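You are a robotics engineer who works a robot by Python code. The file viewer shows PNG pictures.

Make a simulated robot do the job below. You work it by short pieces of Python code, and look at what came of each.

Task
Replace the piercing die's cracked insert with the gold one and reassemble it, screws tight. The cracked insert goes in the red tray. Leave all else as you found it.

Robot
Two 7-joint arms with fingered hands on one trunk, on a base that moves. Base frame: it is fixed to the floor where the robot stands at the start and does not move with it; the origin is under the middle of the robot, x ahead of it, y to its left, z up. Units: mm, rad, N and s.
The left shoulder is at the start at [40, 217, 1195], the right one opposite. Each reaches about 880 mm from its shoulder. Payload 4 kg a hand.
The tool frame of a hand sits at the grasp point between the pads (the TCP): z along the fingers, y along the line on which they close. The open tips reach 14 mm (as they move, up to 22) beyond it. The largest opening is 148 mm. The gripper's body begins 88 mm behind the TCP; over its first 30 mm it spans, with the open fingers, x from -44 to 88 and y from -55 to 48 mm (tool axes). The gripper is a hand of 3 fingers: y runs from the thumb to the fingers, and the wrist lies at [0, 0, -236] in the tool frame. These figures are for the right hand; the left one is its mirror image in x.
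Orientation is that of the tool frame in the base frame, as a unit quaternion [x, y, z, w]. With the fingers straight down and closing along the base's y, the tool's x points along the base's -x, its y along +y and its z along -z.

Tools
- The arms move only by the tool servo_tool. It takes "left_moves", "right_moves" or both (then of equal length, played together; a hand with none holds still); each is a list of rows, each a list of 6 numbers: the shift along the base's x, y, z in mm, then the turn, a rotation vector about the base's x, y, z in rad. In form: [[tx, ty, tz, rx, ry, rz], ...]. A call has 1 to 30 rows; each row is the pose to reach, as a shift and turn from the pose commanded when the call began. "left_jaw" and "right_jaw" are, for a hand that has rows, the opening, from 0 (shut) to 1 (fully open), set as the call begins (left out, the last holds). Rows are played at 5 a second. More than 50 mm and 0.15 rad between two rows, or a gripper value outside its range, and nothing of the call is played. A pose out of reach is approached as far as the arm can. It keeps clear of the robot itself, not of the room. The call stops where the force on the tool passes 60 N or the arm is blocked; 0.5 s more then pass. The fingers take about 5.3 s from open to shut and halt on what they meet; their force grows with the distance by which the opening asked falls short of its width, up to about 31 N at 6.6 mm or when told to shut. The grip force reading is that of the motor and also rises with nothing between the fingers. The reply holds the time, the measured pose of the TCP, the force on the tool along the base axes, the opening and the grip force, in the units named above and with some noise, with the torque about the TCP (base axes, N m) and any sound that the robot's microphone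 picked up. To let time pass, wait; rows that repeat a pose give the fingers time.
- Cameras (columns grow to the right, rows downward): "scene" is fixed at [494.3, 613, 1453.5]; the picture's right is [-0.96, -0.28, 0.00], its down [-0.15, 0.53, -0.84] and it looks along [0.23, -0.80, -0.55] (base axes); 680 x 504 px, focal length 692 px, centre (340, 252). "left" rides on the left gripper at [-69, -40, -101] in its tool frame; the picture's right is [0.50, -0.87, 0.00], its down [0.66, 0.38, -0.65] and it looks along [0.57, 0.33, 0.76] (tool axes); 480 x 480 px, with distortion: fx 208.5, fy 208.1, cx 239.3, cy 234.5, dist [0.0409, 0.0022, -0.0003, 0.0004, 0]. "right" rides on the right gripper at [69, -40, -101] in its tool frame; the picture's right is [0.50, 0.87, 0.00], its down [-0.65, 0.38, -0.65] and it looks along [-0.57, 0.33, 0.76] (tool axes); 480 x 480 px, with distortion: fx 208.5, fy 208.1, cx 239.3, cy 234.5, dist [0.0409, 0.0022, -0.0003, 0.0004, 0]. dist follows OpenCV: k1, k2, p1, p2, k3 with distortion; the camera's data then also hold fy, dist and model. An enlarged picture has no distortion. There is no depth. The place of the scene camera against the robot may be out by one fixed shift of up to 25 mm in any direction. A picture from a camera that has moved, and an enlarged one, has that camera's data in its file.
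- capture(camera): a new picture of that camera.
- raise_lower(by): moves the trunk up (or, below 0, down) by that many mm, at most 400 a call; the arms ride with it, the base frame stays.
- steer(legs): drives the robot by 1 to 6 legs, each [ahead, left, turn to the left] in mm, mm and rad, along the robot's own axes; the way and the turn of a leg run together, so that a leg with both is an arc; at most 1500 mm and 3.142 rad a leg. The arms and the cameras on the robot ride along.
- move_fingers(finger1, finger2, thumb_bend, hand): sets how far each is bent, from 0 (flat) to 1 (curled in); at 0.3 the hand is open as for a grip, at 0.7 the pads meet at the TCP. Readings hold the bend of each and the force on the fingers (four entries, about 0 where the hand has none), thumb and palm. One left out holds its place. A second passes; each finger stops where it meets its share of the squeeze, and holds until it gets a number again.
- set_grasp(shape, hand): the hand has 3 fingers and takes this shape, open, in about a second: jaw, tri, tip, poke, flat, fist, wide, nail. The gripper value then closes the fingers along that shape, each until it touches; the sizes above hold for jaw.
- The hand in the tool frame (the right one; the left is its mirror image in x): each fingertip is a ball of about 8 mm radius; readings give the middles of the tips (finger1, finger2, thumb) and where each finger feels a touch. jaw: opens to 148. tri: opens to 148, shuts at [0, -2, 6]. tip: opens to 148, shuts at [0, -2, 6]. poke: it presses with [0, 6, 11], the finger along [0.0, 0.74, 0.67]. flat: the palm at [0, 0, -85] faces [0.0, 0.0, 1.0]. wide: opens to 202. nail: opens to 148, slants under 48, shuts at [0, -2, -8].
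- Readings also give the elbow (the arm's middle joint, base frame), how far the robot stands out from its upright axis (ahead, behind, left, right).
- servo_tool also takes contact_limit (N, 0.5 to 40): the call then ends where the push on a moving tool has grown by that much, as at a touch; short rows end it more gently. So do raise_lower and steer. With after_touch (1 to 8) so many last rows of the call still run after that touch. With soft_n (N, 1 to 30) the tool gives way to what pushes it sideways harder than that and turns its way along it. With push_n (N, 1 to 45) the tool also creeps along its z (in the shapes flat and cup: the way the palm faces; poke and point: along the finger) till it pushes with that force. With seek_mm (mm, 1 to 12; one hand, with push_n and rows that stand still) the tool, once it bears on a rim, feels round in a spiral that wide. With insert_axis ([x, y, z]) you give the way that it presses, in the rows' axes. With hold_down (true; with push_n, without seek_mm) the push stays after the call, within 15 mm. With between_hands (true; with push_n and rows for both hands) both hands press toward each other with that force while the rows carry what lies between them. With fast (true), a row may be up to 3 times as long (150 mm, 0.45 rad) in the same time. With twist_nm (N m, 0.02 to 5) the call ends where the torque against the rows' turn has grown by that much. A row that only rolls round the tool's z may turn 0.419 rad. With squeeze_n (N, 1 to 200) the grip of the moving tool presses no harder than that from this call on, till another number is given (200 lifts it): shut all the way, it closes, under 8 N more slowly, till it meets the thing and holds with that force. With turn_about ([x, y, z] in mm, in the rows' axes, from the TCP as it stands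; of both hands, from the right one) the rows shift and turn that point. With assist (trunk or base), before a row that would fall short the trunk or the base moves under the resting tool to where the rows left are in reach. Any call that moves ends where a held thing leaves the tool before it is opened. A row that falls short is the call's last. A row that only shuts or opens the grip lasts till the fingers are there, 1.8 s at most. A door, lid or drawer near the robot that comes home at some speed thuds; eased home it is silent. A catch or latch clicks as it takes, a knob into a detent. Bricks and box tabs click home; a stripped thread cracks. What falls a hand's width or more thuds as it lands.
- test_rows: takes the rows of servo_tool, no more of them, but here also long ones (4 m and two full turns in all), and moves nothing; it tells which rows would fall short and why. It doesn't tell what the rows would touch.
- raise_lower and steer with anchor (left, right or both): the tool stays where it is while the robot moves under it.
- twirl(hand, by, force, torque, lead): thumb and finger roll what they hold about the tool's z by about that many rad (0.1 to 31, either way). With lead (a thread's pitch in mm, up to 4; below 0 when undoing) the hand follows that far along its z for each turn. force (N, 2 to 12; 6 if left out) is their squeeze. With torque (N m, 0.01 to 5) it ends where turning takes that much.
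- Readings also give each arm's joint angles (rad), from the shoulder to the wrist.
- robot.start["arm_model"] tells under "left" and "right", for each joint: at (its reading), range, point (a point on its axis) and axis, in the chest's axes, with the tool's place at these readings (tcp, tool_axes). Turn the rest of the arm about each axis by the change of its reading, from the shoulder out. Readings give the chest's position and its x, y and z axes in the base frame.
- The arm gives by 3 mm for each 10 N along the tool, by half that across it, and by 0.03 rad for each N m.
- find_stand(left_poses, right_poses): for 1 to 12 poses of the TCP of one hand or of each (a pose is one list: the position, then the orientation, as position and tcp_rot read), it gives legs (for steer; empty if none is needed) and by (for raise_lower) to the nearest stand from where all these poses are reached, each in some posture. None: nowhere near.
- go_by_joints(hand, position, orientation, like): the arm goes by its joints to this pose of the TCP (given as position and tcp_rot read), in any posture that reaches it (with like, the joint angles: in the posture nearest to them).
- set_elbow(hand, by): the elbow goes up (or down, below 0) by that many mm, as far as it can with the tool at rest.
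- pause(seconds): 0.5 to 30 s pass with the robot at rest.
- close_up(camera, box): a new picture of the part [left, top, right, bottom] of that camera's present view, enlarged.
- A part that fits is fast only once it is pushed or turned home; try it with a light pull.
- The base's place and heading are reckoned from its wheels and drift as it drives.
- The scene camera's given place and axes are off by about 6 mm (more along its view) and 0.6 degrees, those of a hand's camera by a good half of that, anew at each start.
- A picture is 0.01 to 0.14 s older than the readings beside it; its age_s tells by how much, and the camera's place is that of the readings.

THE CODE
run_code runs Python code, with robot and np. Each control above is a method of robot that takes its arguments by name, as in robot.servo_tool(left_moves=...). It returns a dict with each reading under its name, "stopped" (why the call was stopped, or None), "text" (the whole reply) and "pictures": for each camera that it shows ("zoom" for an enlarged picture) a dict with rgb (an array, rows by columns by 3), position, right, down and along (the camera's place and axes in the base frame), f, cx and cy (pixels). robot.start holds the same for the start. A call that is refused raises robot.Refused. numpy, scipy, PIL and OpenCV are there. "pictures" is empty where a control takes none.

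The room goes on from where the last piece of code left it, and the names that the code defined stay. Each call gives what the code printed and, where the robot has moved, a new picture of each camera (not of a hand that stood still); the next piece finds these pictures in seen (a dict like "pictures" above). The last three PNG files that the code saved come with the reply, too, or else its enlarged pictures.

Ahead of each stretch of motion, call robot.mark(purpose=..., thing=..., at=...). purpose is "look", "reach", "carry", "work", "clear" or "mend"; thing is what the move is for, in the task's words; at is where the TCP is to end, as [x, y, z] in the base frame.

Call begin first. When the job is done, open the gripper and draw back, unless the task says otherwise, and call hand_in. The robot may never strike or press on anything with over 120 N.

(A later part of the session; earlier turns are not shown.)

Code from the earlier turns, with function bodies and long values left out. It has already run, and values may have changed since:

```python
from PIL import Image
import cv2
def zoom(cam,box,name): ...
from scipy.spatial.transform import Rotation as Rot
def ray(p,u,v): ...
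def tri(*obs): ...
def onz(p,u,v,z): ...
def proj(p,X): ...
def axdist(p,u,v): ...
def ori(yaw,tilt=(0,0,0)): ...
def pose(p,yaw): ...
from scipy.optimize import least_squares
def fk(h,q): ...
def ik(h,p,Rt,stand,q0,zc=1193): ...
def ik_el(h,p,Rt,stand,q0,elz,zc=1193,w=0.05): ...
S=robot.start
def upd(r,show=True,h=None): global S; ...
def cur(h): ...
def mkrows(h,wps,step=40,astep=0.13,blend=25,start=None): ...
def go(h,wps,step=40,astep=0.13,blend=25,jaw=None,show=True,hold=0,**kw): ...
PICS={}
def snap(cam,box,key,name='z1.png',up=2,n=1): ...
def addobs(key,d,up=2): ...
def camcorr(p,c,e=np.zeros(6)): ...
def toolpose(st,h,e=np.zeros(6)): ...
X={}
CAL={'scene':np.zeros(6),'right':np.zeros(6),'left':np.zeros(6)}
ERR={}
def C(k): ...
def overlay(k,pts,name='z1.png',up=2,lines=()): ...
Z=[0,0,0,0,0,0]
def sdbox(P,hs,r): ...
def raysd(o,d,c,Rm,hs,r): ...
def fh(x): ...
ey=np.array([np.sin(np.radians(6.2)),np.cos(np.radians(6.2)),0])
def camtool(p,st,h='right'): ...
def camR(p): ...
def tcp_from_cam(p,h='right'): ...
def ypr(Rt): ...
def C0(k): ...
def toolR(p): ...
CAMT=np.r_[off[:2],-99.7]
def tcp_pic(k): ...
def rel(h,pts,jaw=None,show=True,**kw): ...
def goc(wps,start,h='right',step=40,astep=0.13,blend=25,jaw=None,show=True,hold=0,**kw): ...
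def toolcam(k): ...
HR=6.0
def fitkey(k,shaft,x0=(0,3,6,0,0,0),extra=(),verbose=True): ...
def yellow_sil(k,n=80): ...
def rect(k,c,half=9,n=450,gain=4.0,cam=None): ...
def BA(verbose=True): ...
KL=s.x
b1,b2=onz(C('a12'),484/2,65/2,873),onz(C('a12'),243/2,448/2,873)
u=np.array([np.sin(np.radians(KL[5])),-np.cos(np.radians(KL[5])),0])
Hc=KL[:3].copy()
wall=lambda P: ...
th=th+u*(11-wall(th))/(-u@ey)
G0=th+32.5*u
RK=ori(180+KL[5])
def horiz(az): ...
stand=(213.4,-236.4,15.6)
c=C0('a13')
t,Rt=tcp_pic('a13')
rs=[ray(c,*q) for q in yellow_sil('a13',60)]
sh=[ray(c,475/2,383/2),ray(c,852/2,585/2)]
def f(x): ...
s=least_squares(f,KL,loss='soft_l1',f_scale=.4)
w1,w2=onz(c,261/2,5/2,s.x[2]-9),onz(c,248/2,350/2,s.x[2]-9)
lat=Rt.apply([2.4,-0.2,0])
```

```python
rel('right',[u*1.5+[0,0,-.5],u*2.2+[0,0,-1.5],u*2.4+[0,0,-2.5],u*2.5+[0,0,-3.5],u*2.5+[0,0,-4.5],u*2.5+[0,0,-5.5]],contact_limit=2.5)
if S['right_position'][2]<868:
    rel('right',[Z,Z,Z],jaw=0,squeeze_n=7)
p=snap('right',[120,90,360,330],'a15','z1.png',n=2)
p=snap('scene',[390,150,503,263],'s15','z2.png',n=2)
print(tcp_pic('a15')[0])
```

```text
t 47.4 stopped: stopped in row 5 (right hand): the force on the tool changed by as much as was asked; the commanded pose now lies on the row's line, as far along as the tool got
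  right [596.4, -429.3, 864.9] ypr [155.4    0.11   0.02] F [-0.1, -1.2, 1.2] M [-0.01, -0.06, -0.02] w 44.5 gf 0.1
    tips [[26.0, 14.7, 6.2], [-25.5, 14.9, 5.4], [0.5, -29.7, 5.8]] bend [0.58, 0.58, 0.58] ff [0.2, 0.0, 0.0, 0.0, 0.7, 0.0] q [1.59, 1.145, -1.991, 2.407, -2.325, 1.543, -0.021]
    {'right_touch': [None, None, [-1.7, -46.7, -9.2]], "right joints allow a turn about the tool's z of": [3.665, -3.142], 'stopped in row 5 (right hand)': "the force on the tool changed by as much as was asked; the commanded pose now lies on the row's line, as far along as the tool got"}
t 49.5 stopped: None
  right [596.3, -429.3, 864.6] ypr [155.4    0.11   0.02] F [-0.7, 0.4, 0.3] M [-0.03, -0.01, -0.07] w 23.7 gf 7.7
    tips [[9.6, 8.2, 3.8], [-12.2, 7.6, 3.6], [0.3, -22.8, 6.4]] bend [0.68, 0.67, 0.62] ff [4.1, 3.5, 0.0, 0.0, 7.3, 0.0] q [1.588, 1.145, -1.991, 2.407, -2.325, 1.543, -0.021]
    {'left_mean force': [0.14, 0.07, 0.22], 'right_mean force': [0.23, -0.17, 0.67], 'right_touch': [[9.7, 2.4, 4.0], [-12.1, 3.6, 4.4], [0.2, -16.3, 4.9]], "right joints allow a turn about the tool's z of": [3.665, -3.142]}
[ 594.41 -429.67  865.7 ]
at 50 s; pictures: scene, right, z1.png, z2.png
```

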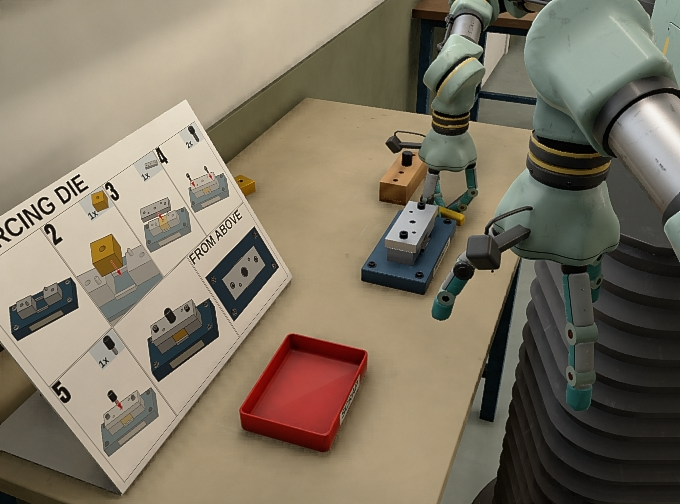

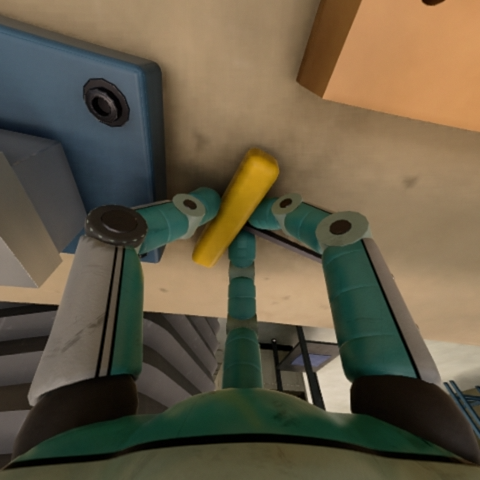

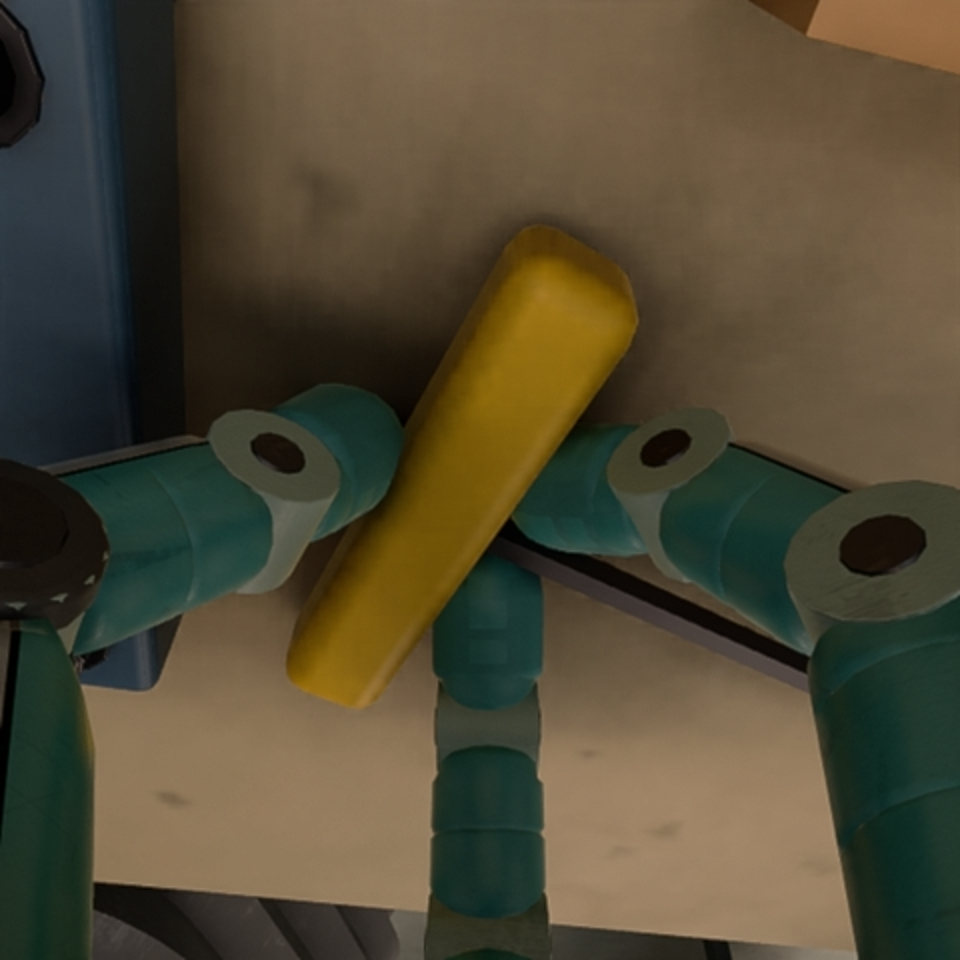

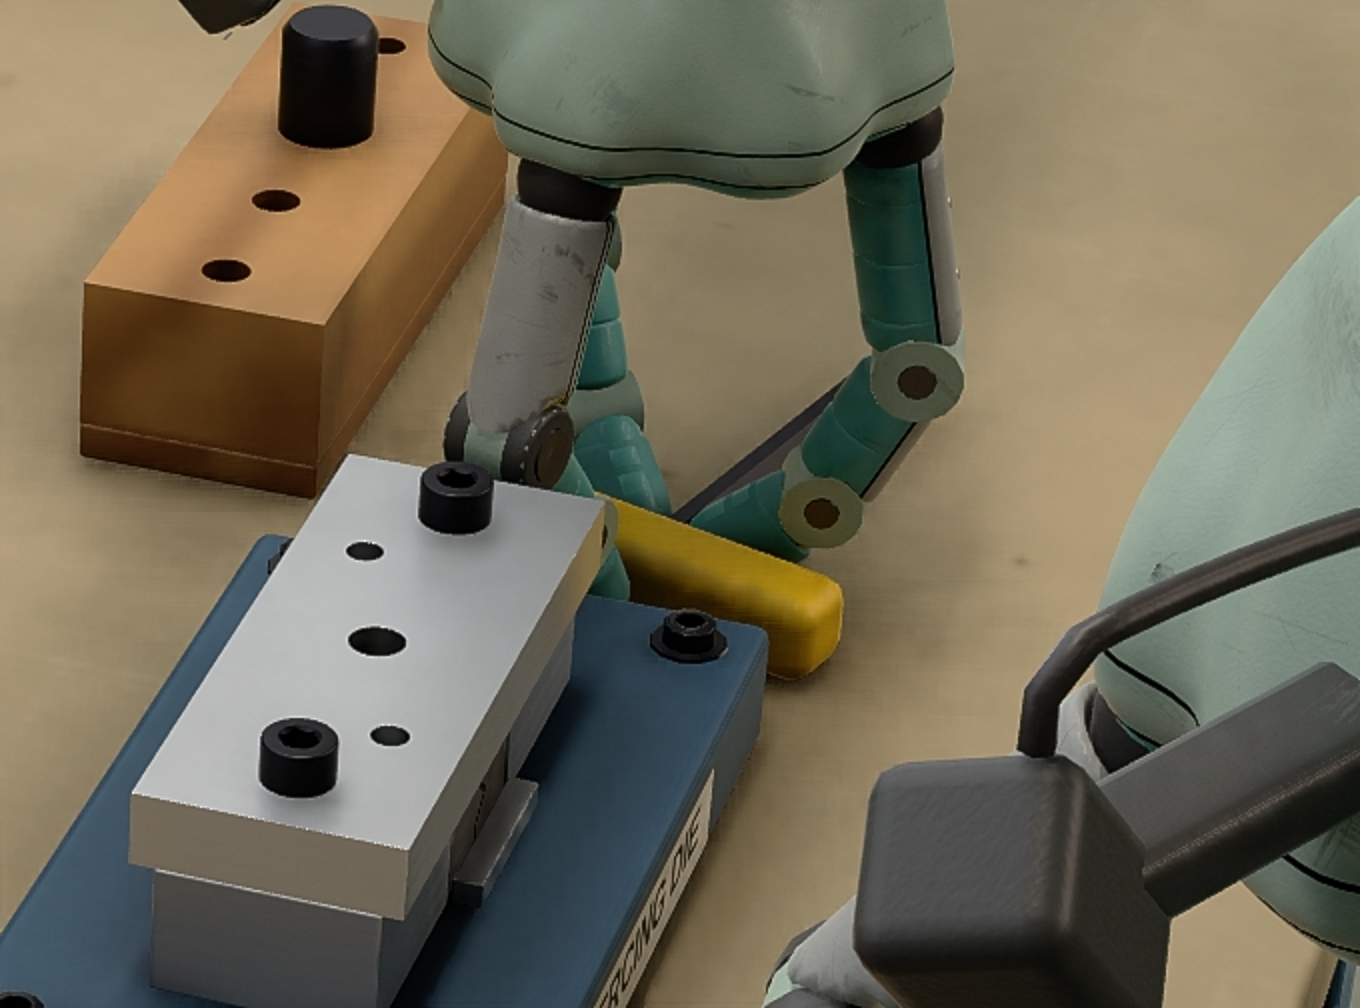

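```python
def fitlying(k,shaft,x0=(0,-7,5,0,0,0)):
    c=toolcam(k);r1=[ray(c,*q) for q in yellow_sil(k)];r2=[ray(c,a/2,b/2) for a,b in shaft]
    def f(x):
        Rm=Rot.from_euler('xyz',x[3:6],degrees=True).as_matrix();a=Rm[:,1]
        return np.r_[[raysd(o,d,x[:3],Rm,np.array([42.6,9.1,9.1]),HR)+0.15 for o,d in r1],[3*(o-x[:3])@np.cross(d,a)/np.linalg.norm(np.cross(d,a)) for o,d in r2]]
    s=least_squares(f,x0,loss='soft_l1',f_scale=.4);print('lying key in tool',s.x,np.sqrt(np.mean(s.fun**2)).round(2));return s.x
fitlying('a15',[(515,543),(805,674)])
rel('right',[[0,0,d] for d in (2,5,9,13,17,20)])
p=snap('right',[120,90,360,330],'a16','z1.png',n=2)
p=snap('scene',[390,150,503,263],'s16','z2.png',n=2)
print(tcp_pic('a16')[0])
```

```text
lying key in tool [-1.9  -6.34  4.24 -1.65  0.2  -1.34] 0.28
t 51.1 stopped: None
  right [596.0, -429.0, 885.0] ypr [155.4    0.11   0.02] F [0.0, 0.0, -0.4] M [0.0, 0.0, 0.04] w 23.7 gf 7.0
    tips [[10.0, 7.0, 3.5], [-13.5, 7.6, 3.8], [0.3, -22.8, 6.4]] bend [0.68, 0.67, 0.62] ff [4.4, 3.9, 0.1, 0.0, 8.2, 0.1] q [1.637, 1.157, -1.967, 2.428, -2.279, 1.587, -0.045]
    {'right_touch': [[9.8, 1.1, 4.4], [-12.8, 0.9, 3.8], [0.7, -16.6, 6.6]], "right joints allow a turn about the tool's z of": [3.665, -3.142]}
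[ 593.74 -430.45  886.24]
at 51 s; pictures: scene, right, z1.png, z2.png
```

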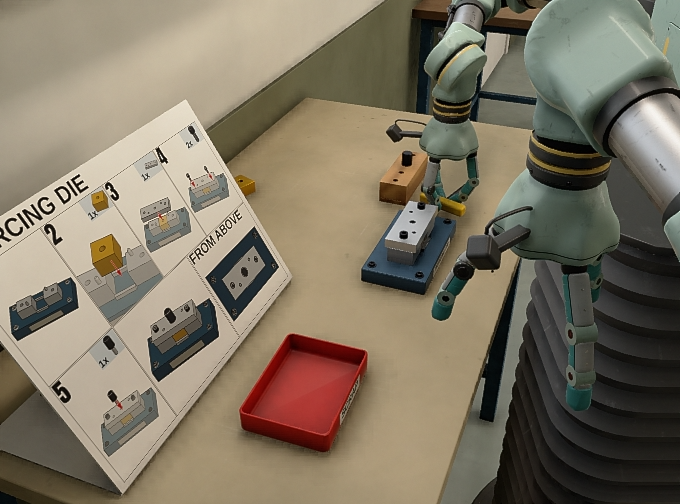

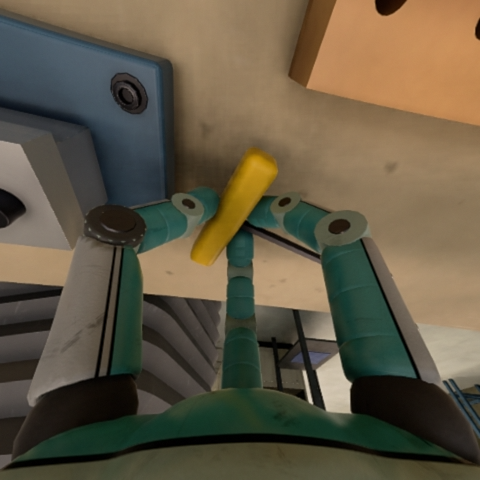

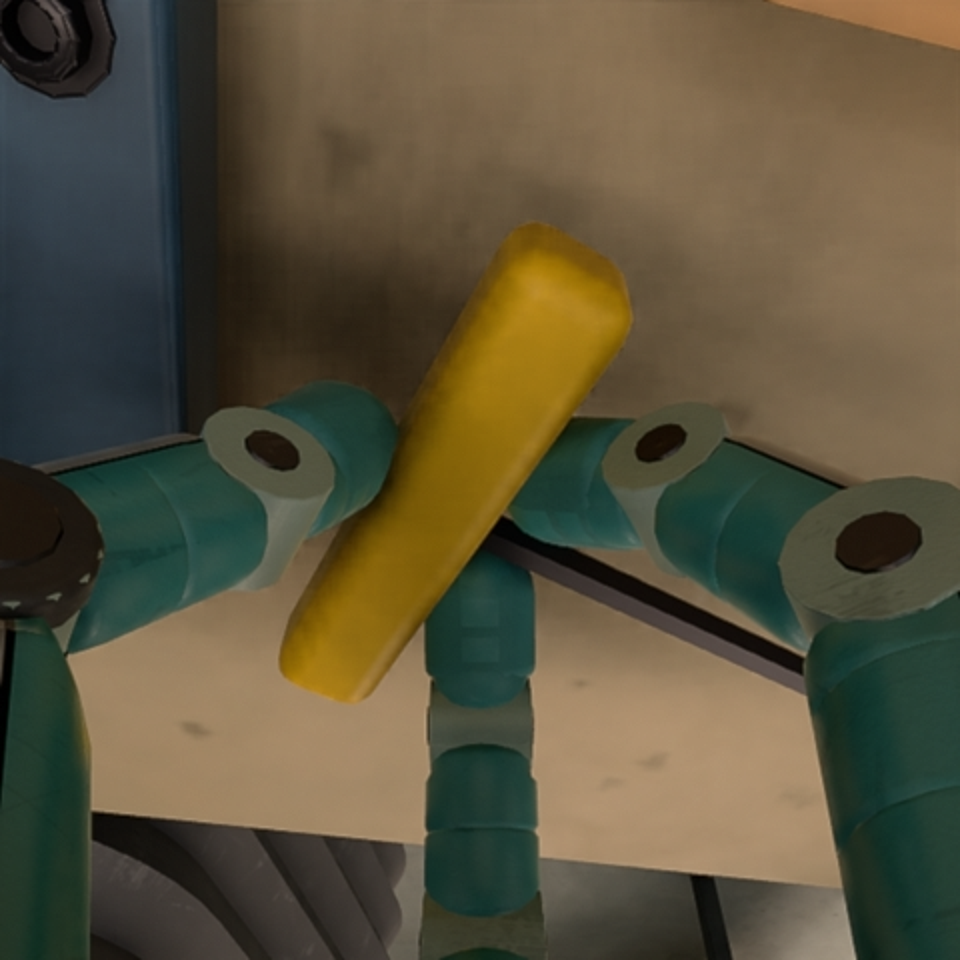

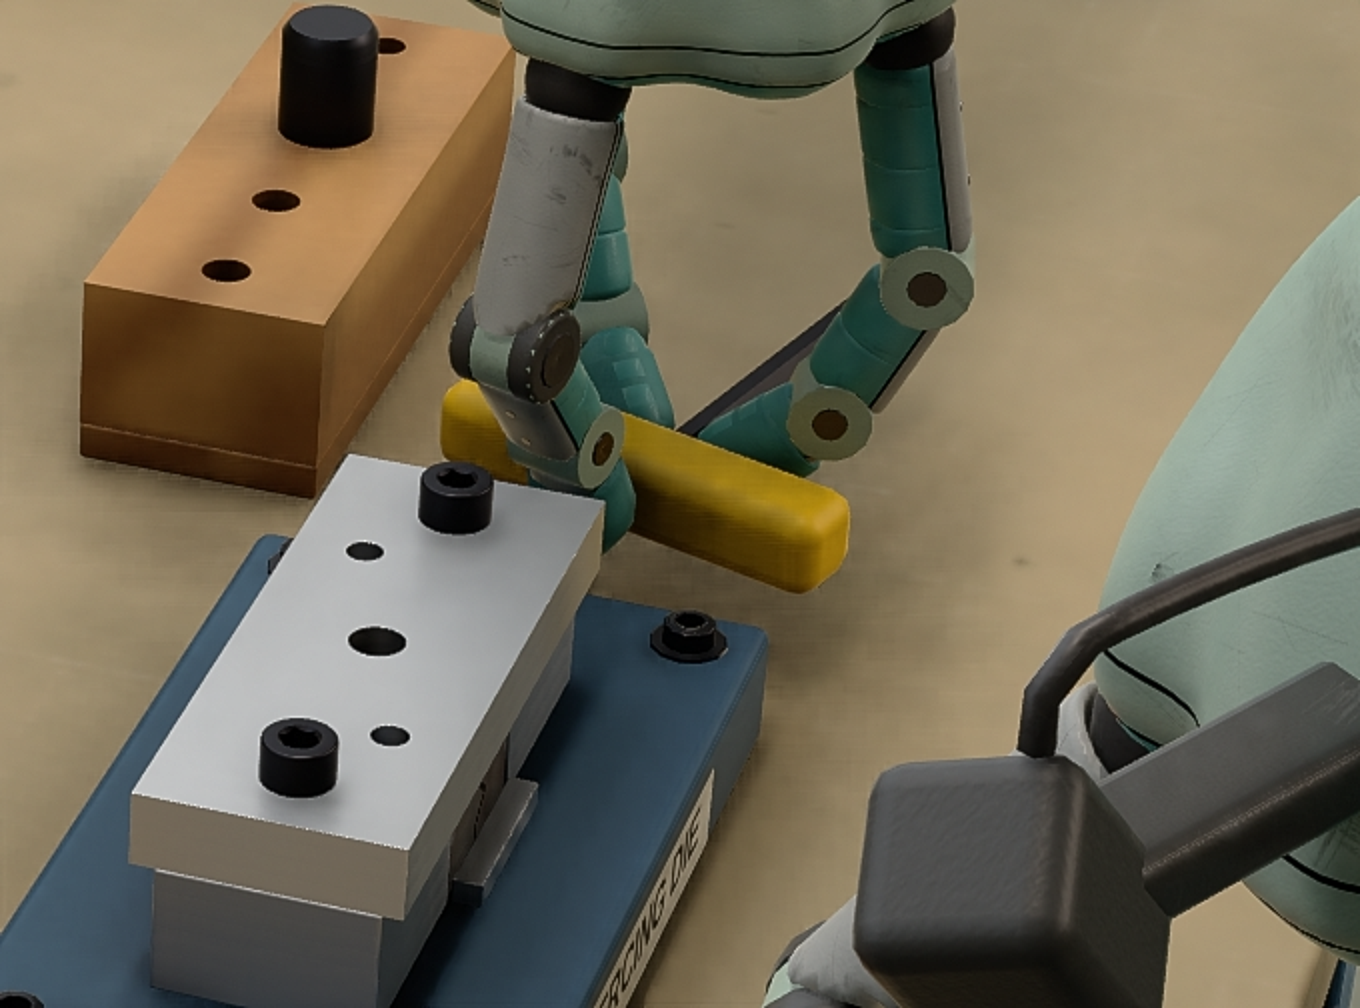

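```python
fitlying('a16',[(510,538),(803,677)])
p0,Rs=cur('right');RH=horiz(70)
def slerp(Ra,Rb_,f): return Rot.from_rotvec((Rb_*Ra.inv()).as_rotvec()*f)*Ra
wps=[((595,-440,925),slerp(Rs,RH,.2)),((595,-460,965),slerp(Rs,RH,.5)),((600,-510,1000),RH)]
rows=mkrows('right',wps+[((673,-580,1012),RH),((673,-580,960),RH)],astep=0.12)
print(len(rows),robot.test_rows(right_moves=rows)['text'])
```

```text
lying key in tool [-1.72 -7.2   4.72 -2.69 -0.09 -1.06] 0.26
18 every row is in reach
right fingertips at the last pose, as now bent (base frame): [[684.0, -580.0, 953.0], [662.0, -572.0, 953.0], [675.0, -575.0, 982.0]]
at 51 s; pictures: scene
```

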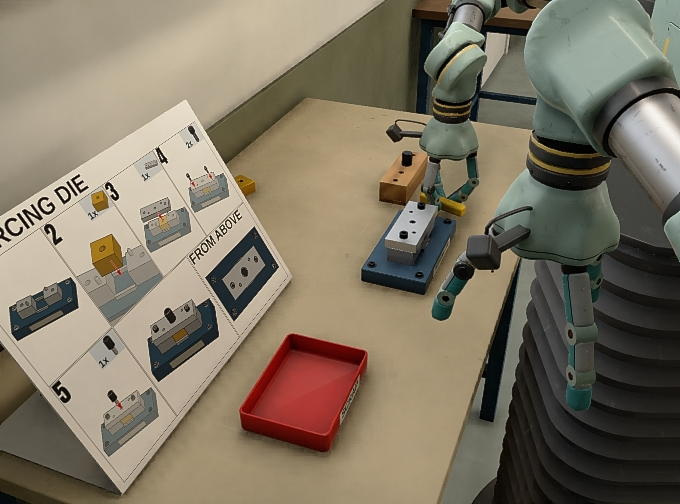

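```python
robot.mark(purpose='mend',thing='hex key, back upright into its hole in the block',at=[673,-580,963])
wps=[((595,-440,925),slerp(Rs,RH,.2)),((595,-470,968),slerp(Rs,RH,.5)),((612,-560,1012),RH)]
go('right',wps,step=20,astep=0.10)
print(S['right_elbow'])
p=snap('right',[120,90,360,330],'a17','z1.png',n=2)
p=snap('scene',[370,85,490,205],'s17','z2.png',n=2)
print(tcp_pic('a17')[0])
```

```text
t 55.1 stopped: None
  right [611.1, -560.7, 1012.2] ypr [179.63 -20.04  89.77] F [0.1, -0.3, -1.5] M [0.0, 0.02, 0.02] w 23.7 gf 6.5
    tips [[10.0, 7.0, 3.5], [-13.5, 7.6, 3.8], [0.3, -22.8, 6.4]] bend [0.68, 0.67, 0.62] ff [4.7, 3.9, 0.0, 0.0, 8.0, 0.1] q [2.248, 2.211, -2.347, 1.808, -0.784, 1.396, -2.066]
    {'right_touch': [[10.1, 1.5, 5.6], [-12.4, 1.3, 3.9], [0.0, -17.0, 6.0]], "right joints allow a turn about the tool's z of": [6.109, -1.222]}
[249.1, -764.1, 1056.8]
[ 610.4  -561.93 1010.9 ]
at 55 s; pictures: scene, right, z1.png, z2.png
```

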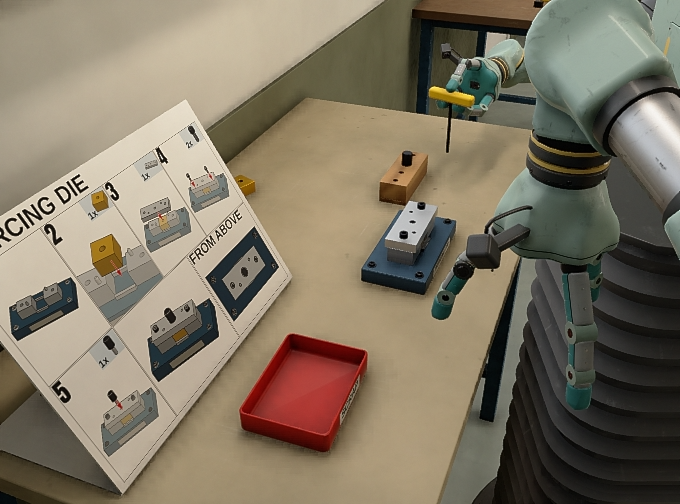

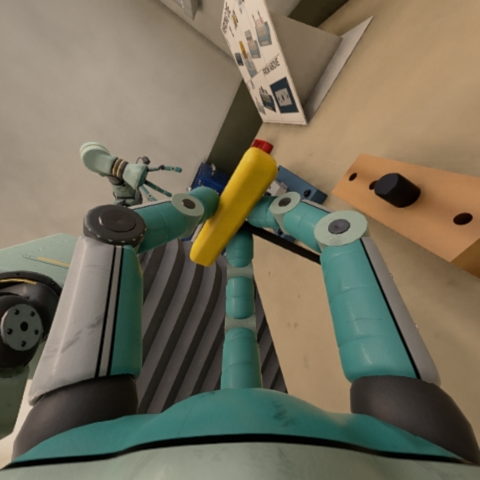

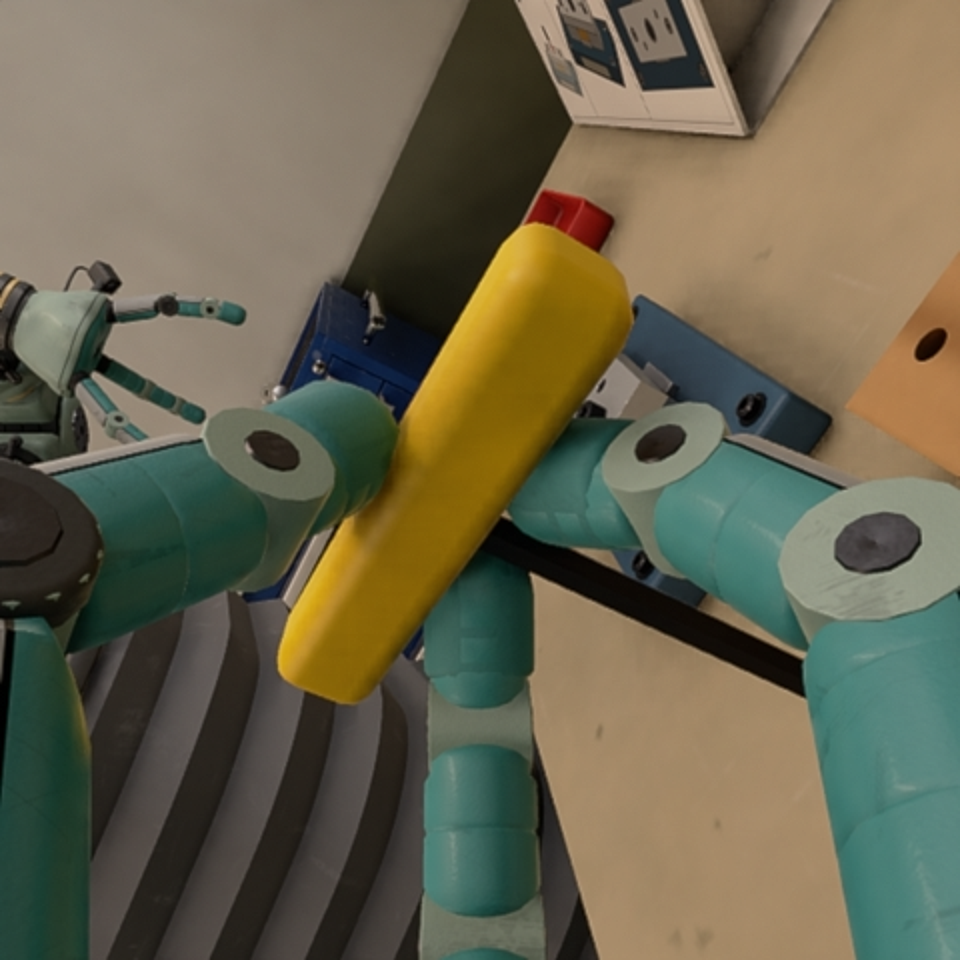

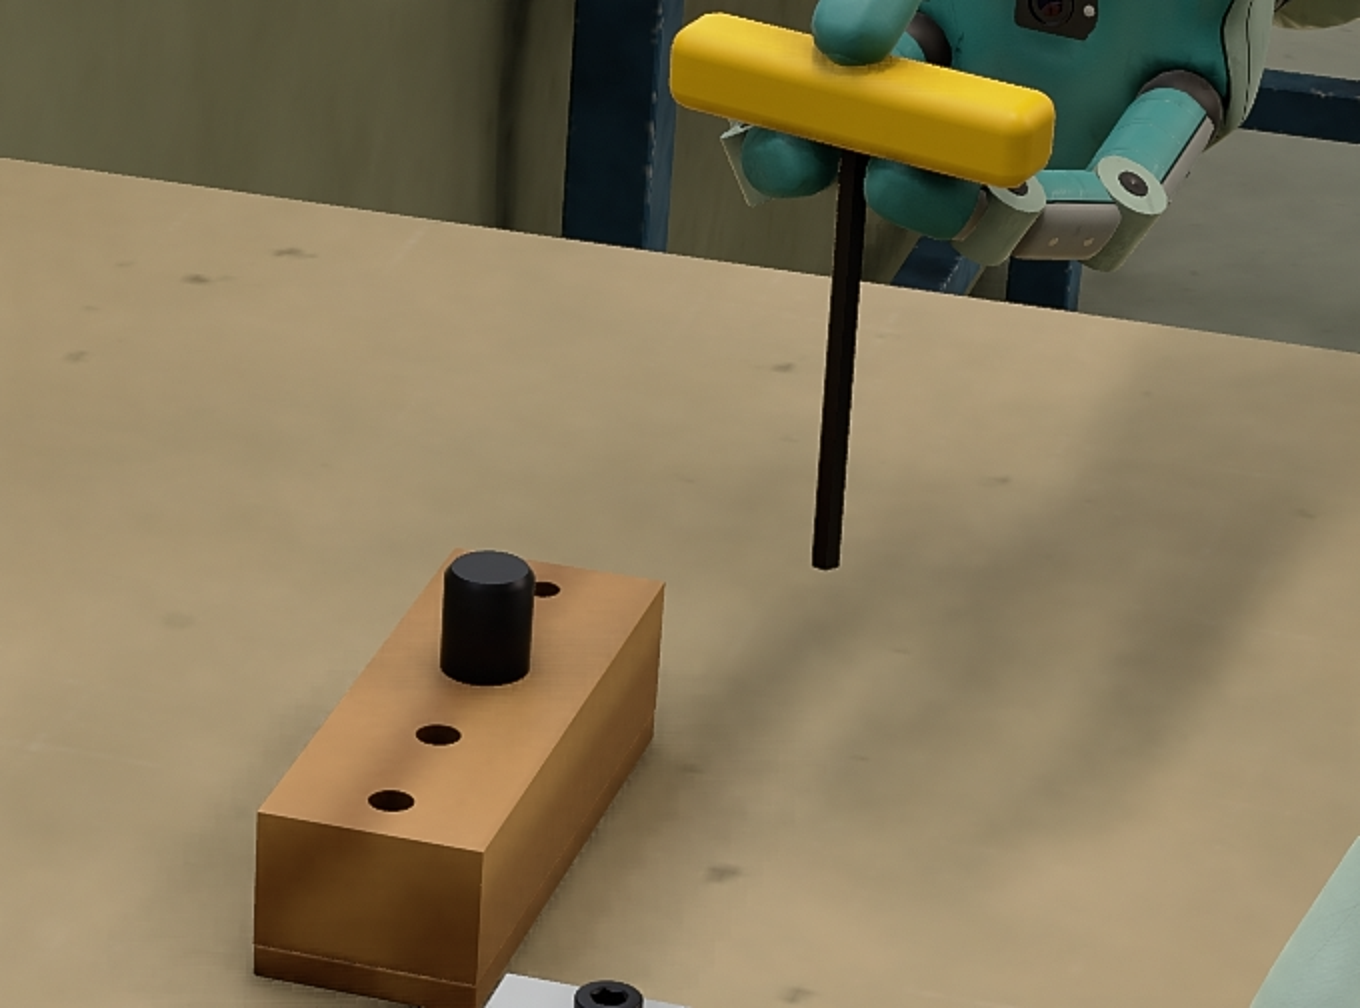

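```python
p=snap('right',[320,130,480,290],'a17b','z1.png',n=2)
def crop(k,box,name,z=4,gain=1.0):
    x0,y0,x1,y1=[int(b//2) for b in box];im=PICS[k]['rgb'][y0:y1,x0:x1].astype(np.float32)*gain
    Image.fromarray(np.clip(cv2.resize(im,None,fx=2*z,fy=2*z,interpolation=cv2.INTER_CUBIC),0,255).astype(np.uint8)).save(name)
crop('s16',(640,260,900,480),'z2.png',4,1.5)
print(tri((C0('a13'),854/2,586/2),(C('s12'),905/2,386/2)))
```

```text
(array([ 554.19, -515.34,  858.49]), [0.6, 0.6])
at 55 s; pictures: z1.png, z2.png
```

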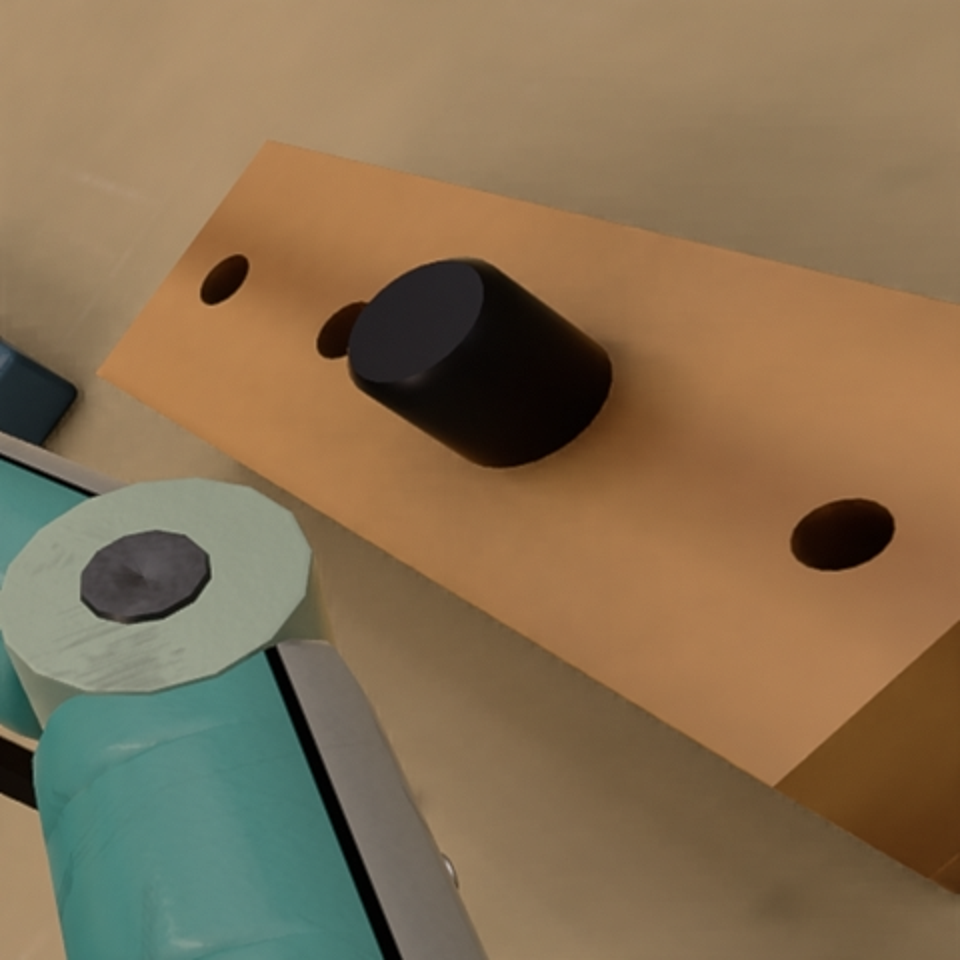

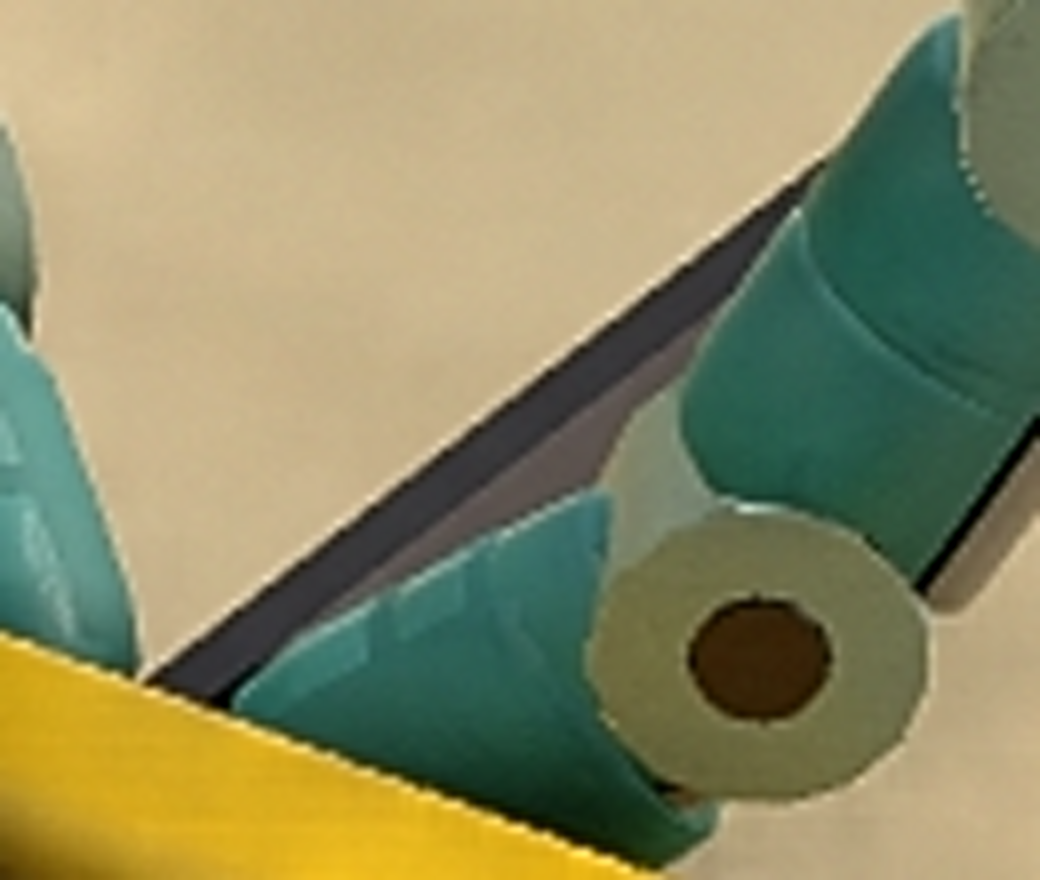

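```python
def locate(obs,verbose=True):
    """obs: {picture key: {feature: (U,V) in 2x px}}; all of one state. Sets ERR, returns TCP in the map."""
    k0=list(obs)[0];p0=PICS[k0]
    def f(e):
        r=[e/np.r_[[1.2]*3,[.0018]*3]]
        for k,d in obs.items():
            c=camcorr(PICS[k],CAL[p0['cam']],e)
            for n,uv in d.items(): r.append((proj(c,X[n])-np.array(uv)/2)/(0.5*max(1,c['f']/700)))
        return np.concatenate(r)
    s=least_squares(f,np.zeros(6),x_scale=[1,1,1,.002,.002,.002]);ERR[p0['S']['time'],p0['cam']]=s.x
    if verbose:print('loc e',s.x*[1,1,1,57,57,57],'max res',np.abs(s.fun[6:]).max().round(1))
    return tcpm(k0) if p0['cam']=='right' else None
def tcpm(k):
    p=PICS[k];e=ERR.get((p['S']['time'],'right'),np.zeros(6));Rt=Rot.from_rotvec(e[3:])*toolR(p)
    return C(k)['position']-Rt.apply(CAMT),Rt
# refresh the tool's place in the camera with the new calibration
t4=C('a4');off=tcpm('a4')[1].inv().apply(t4['position']-X['ph']);off3=tcpm('a3')[1].inv().apply(C('a3')['position']-X['ph']);print(off,off3,CAMT)
CAMT=np.r_[(off[:2]+off3[:2])/2,-99.7]
t,Rt=tcpm('a4');print([proj(C('a4'),t+Rt.apply([0,0,z]))*2 for z in (-3.5,20,42)])
t17,R17=locate({'a17b':dict(k_nl=(268,139),k_nr=(97,372),k_fr=(773,788),h1=(224.5,279),h4=(842.5,534.5))});print(t17)
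t16,R16=tcpm('a16')
sil17=[(671,50),(672,95),(690,110),(760,127),(850,150),(940,174),(1010,188),(1045,168),(1055,125),(1047,95),(1030,86),(940,65),(790,29),(720,13),(690,20)]
sil16=[(441,400),(442,445),(460,460),(500,476),(700,554),(800,593),(835,575),(850,530),(845,495),(825,483),(720,445),(465,380)]
c17=toolcam('a17');rA=[ray(c17,*q) for q in yellow_sil('a17',50)];rB=[ray(c17,510/2,539/2),ray(c17,803/2,680/2)]
def intool(r,t,Rt): return Rt.inv().apply(r[0]-t),Rt.inv().apply(r[1])
def lined(o,d,c,a): n=np.cross(d,a);return (o-c)@n/np.linalg.norm(n)
def f(x):
    Rm=Rot.from_euler('xyz',x[3:6],degrees=True).as_matrix();a=Rm[:,1];hs=np.array([42.6,9.1,9.1]);c=x[:3]
    ta,tb=t17+x[6:9],t16+x[9:12]
    r=[[.7*(raysd(o,d,c,Rm,hs,HR)+0.15) for o,d in rA],[3*lined(o,d,c,a) for o,d in rB]]
    r.append([raysd(*intool(ray(C('s17'),U/2,V/2),ta,R17),c,Rm,hs,HR) for U,V in sil17])
    r.append([raysd(*intool(ray(C('s16'),U/2,V/2),tb,R16),c,Rm,hs,HR) for U,V in sil16])
    r.append([2*(abs(lined(*intool(ray(C('s16'),U/2,V/2),tb,R16),c,a))-3.05) for U,V in [(675.75,430.5),(847.25,299.25)]])
    r.append((proj(C('s17'),ta+R17.apply(c+a*x[12]))-[825.7/2,565/2])*1.0)
    r+= [x[6:9]*.6,x[9:12]*.2,[(x[12]-109.4)*.5]]
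    return np.concatenate(r)
s=least_squares(f,[-1.7,-7.2,4.7,-2.7,0,-1]+[0]*6+[109.4],loss='soft_l1',f_scale=.5);print(s.x,s.fun[-11:],np.abs(s.fun).max())
a=Rot.from_euler('xyz',s.x[3:6],degrees=True).apply([0,1,0]);tipT=s.x[:3]+a*s.x[12];axT=a
tipW=t17+s.x[6:9]+R17.apply(tipT);print('tip',tipT,tipW,'axis',R17.apply(a)*57.3)
```

```text
[  67.33  -39.93 -167.75] [  67.    -39.77 -121.16] [ 67.22 -39.17 -99.7 ]
[array([481.88, 735.32]), array([480.37, 584.9 ]), array([479.26, 474.67])]
loc e [ 0.67  3.18  0.91  0.05 -0.03  0.2 ] max res 1.2
[ 611.12 -558.78 1011.12]
[ -1.71  -7.94   4.47  -2.73   0.29  -0.73   0.29  -0.08   2.98   0.53   1.66   0.06 109.41] [ 0.15 -0.17 -0.08 -0.01  0.18 -0.05  1.79  0.11  0.33  0.01  0.  ] 1.789896975067385
tip [ -0.34 101.33  -0.74] [ 610.25 -559.48  912.77] axis [ -0.59  -2.83 -57.23]
at 55 s; pictures: none, as the robot has not moved
```

```python
addobs('a17b',dict(k_nl=(268,139),k_nr=(97,372),k_fr=(773,788),h1=(224.5,279),h4=(842.5,534.5),pb=(417,321)))
addobs('s17',dict(pb=(490.5,567),k_fr=(665,583),k_nl=(258,812),k_nr=(484,852)))
addobs('a8',dict(pb=(293,195),h2=(152.5,75),h4=(469.5,257)))
addobs('a9',dict(pb=(283.5,240),h2=(131,104),k_fl=(594,235)))
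BA()
t17,R17=tcpm('a17');c17=toolcam('a17');rA=[ray(c17,*q) for q in yellow_sil('a17',50)];rB=[ray(c17,510/2,539/2),ray(c17,803/2,680/2)]
def f(x):
    Rm=Rot.from_euler('xyz',x[3:6],degrees=True).as_matrix();a=Rm[:,1];hs=x[13:16];c=x[:3];HR=x[16]
    ta,tb=t17+x[6:9],t16+x[9:12]
    r=[[.7*(raysd(o,d,c,Rm,hs,HR)+0.15) for o,d in rA],[3*lined(o,d,c,a) for o,d in rB]]
    r.append([2*raysd(*intool(ray(C('s17'),U/2,V/2),ta,R17),c,Rm,hs,HR) for U,V in sil17])
    r.append([raysd(*intool(ray(C('s16'),U/2,V/2),tb,R16),c,Rm,hs,HR) for U,V in sil16])
    r.append([2*(abs(lined(*intool(ray(C('s16'),U/2,V/2),tb,R16),c,a))-3.05) for U,V in [(675.75,430.5),(847.25,299.25)]])
    r.append((proj(C('s17'),ta+R17.apply(c+a*x[12]))-[825.7/2,565/2])*1.0)
    r+= [x[6:9]*.6,x[9:12]*.2,[(x[12]-109.4)*.5]]
    return np.concatenate(r)
s=least_squares(f,[-1.7,-7.2,4.7,-2.7,0,-1]+[0]*6+[109.4,42.6,9.1,9.1,6],loss='soft_l1',f_scale=.5);print(s.x,s.fun[-11:],np.abs(s.fun).max())
a=Rot.from_euler('xyz',s.x[3:6],degrees=True).apply([0,1,0]);tipT=s.x[:3]+a*s.x[12];axT=a
tipW=t17+s.x[6:9]+R17.apply(tipT);print('tip',tipT,tipW,'axis',R17.apply(a)*57.3)
```

```text
res a2 sB [0.86 1.05]
cost 72.0
scene [-9.08 14.56 14.97] [ 0.18 -0.05 -0.44] +- [2.2  3.04 2.08]
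right [-2.55  1.28  0.26] [-0.26 -0.02  0.09] +- [0.05 0.05 0.05]
left [0. 0. 0.] [-0.  0.  0.] +- [2.2 2.2 2.2]
(11.3, 'right') [ 0.12  0.17  0.63  0.02 -0.   -0.05]
(13.2, 'right') [-0.28  0.35  0.21 -0.   -0.05 -0.02]
(15.3, 'right') [-0.48 -0.01 -0.6   0.01 -0.01 -0.05]
(20.1, 'right') [ 0.34 -0.27  0.29  0.05  0.    0.11]
(23.8, 'right') [-0.09 -0.27 -1.   -0.06 -0.03 -0.04]
(32.1, 'right') [-0.52 -0.54 -0.1  -0.01 -0.   -0.05]
(34.6, 'right') [ 0.65 -1.37 -0.68  0.01 -0.01  0.05]
(40.5, 'right') [ 0.14  0.32 -0.1  -0.05 -0.06  0.  ]
(55.1, 'right') [ 0.16  1.57  1.28 -0.02 -0.01  0.07]
dA [ 617.05 -261.32  913.67] [0.52 0.6  0.61]
dB [ 632.87 -321.82  913.68] [0.45 0.47 0.61]
h1 [ 686.63 -464.81  890.4 ] [0.38 0.37 0.63]
h2 [ 683.15 -497.86  890.4 ] [0.39 0.39 0.63]
h3 [ 679.24 -533.69  890.42] [0.42 0.43 0.64]
h4 [ 674.59 -575.7   890.4 ] [0.43 0.47 0.63]
k_fl [ 698.13 -592.03  890.31] [0.45 0.55 0.64]
k_fr [ 648.27 -586.91  890.32] [0.46 0.49 0.63]
k_nl [ 712.92 -452.61  890.36] [0.38 0.38 0.63]
k_nr [ 663.43 -447.45  890.38] [0.39 0.37 0.63]
k_nrb [ 663.38 -447.82  850.97] [0.42 0.48 0.79]
p_fl [ 642.06 -356.2   913.62] [0.42 0.41 0.6 ]
p_fr [ 594.27 -350.99  913.74] [0.48 0.44 0.61]
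p_nl [ 655.52 -232.1   913.55] [0.51 0.67 0.61]
p_nr [ 607.47 -226.89  913.72] [0.57 0.69 0.61]
pb [ 679.82 -533.59  914.2 ] [0.4  0.41 0.59]
ph [ 625.05 -291.74  913.66] [0.49 0.55 0.61]
punch [ 624.89 -291.8   937.46] [0.48 0.54 0.58]
sA [ 629.97 -244.92  921.38] [0.52 0.64 0.6 ]
sB [ 619.78 -338.52  921.37] [0.45 0.44 0.6 ]
[ -2.64  -7.59   5.63  -2.66   0.73  -0.61   0.5   -0.18   2.61   1.03   0.53  -0.51 109.85  42.81   9.09   8.98   5.04] [ 0.06 -0.1   0.07 -0.05  0.3  -0.11  1.56  0.21  0.11 -0.1   0.23] 1.5640978653769555
tip [ -1.54 102.14   0.52] [ 609.21 -559.72  911.97] axis [ -0.73  -2.8  -57.23]
at 55 s; pictures: none, as the robot has not moved
```

```python
p=snap('scene',[370,85,490,205],'s17c','z1.png',n=3)
p=snap('right',[120,90,360,330],'a17c',None,n=2)
print(PICS['a17']['position'],PICS['a17b']['position'],p['position'])
for k1,k2,sl in (('s17','s17c',np.s_[0:300,320:560]),('s17','s17c',np.s_[260:500,100:350])):
    print(cv2.phaseCorrelate(PICS[k1]['rgb'][sl].mean(-1),PICS[k2]['rgb'][sl].mean(-1)))
def boxlines(c,Rm,hs):
    L=[]
    for i in range(3):
        for s1 in(-1,1):
            for s2 in(-1,1):
                a=np.zeros(3);a[(i+1)%3]=s1;a[(i+2)%3]=s2;b=a.copy();a[i]=-1;b[i]=1;L.append([c+Rm@(a*hs),c+Rm@(b*hs)])
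    return L
Rw=R17.as_matrix()@Rot.from_euler('xyz',s.x[3:6],degrees=True).as_matrix();cw=t17+R17.apply(s.x[:3])
L=boxlines(cw,Rw,s.x[13:16])+[[cw,cw+Rw[:,1]*s.x[12]]]
overlay('a17c',[X['h1'],X['k_nr']],'z2.png',lines=L);overlay('s17c',[X['pb'],X['k_fr']],'z1.png',lines=L)
```

```text
[ 641.9 -679.7 1051.3] [ 641.9 -679.7 1051.3] [ 641.9 -679.7 1051.3]
((0.005125504289921423, 0.0020798898735847615), 0.9951874678111672)
((0.005611317171371866, 0.00596400766904992), 0.9951311355633866)
at 55 s; pictures: z2.png, z1.png
```

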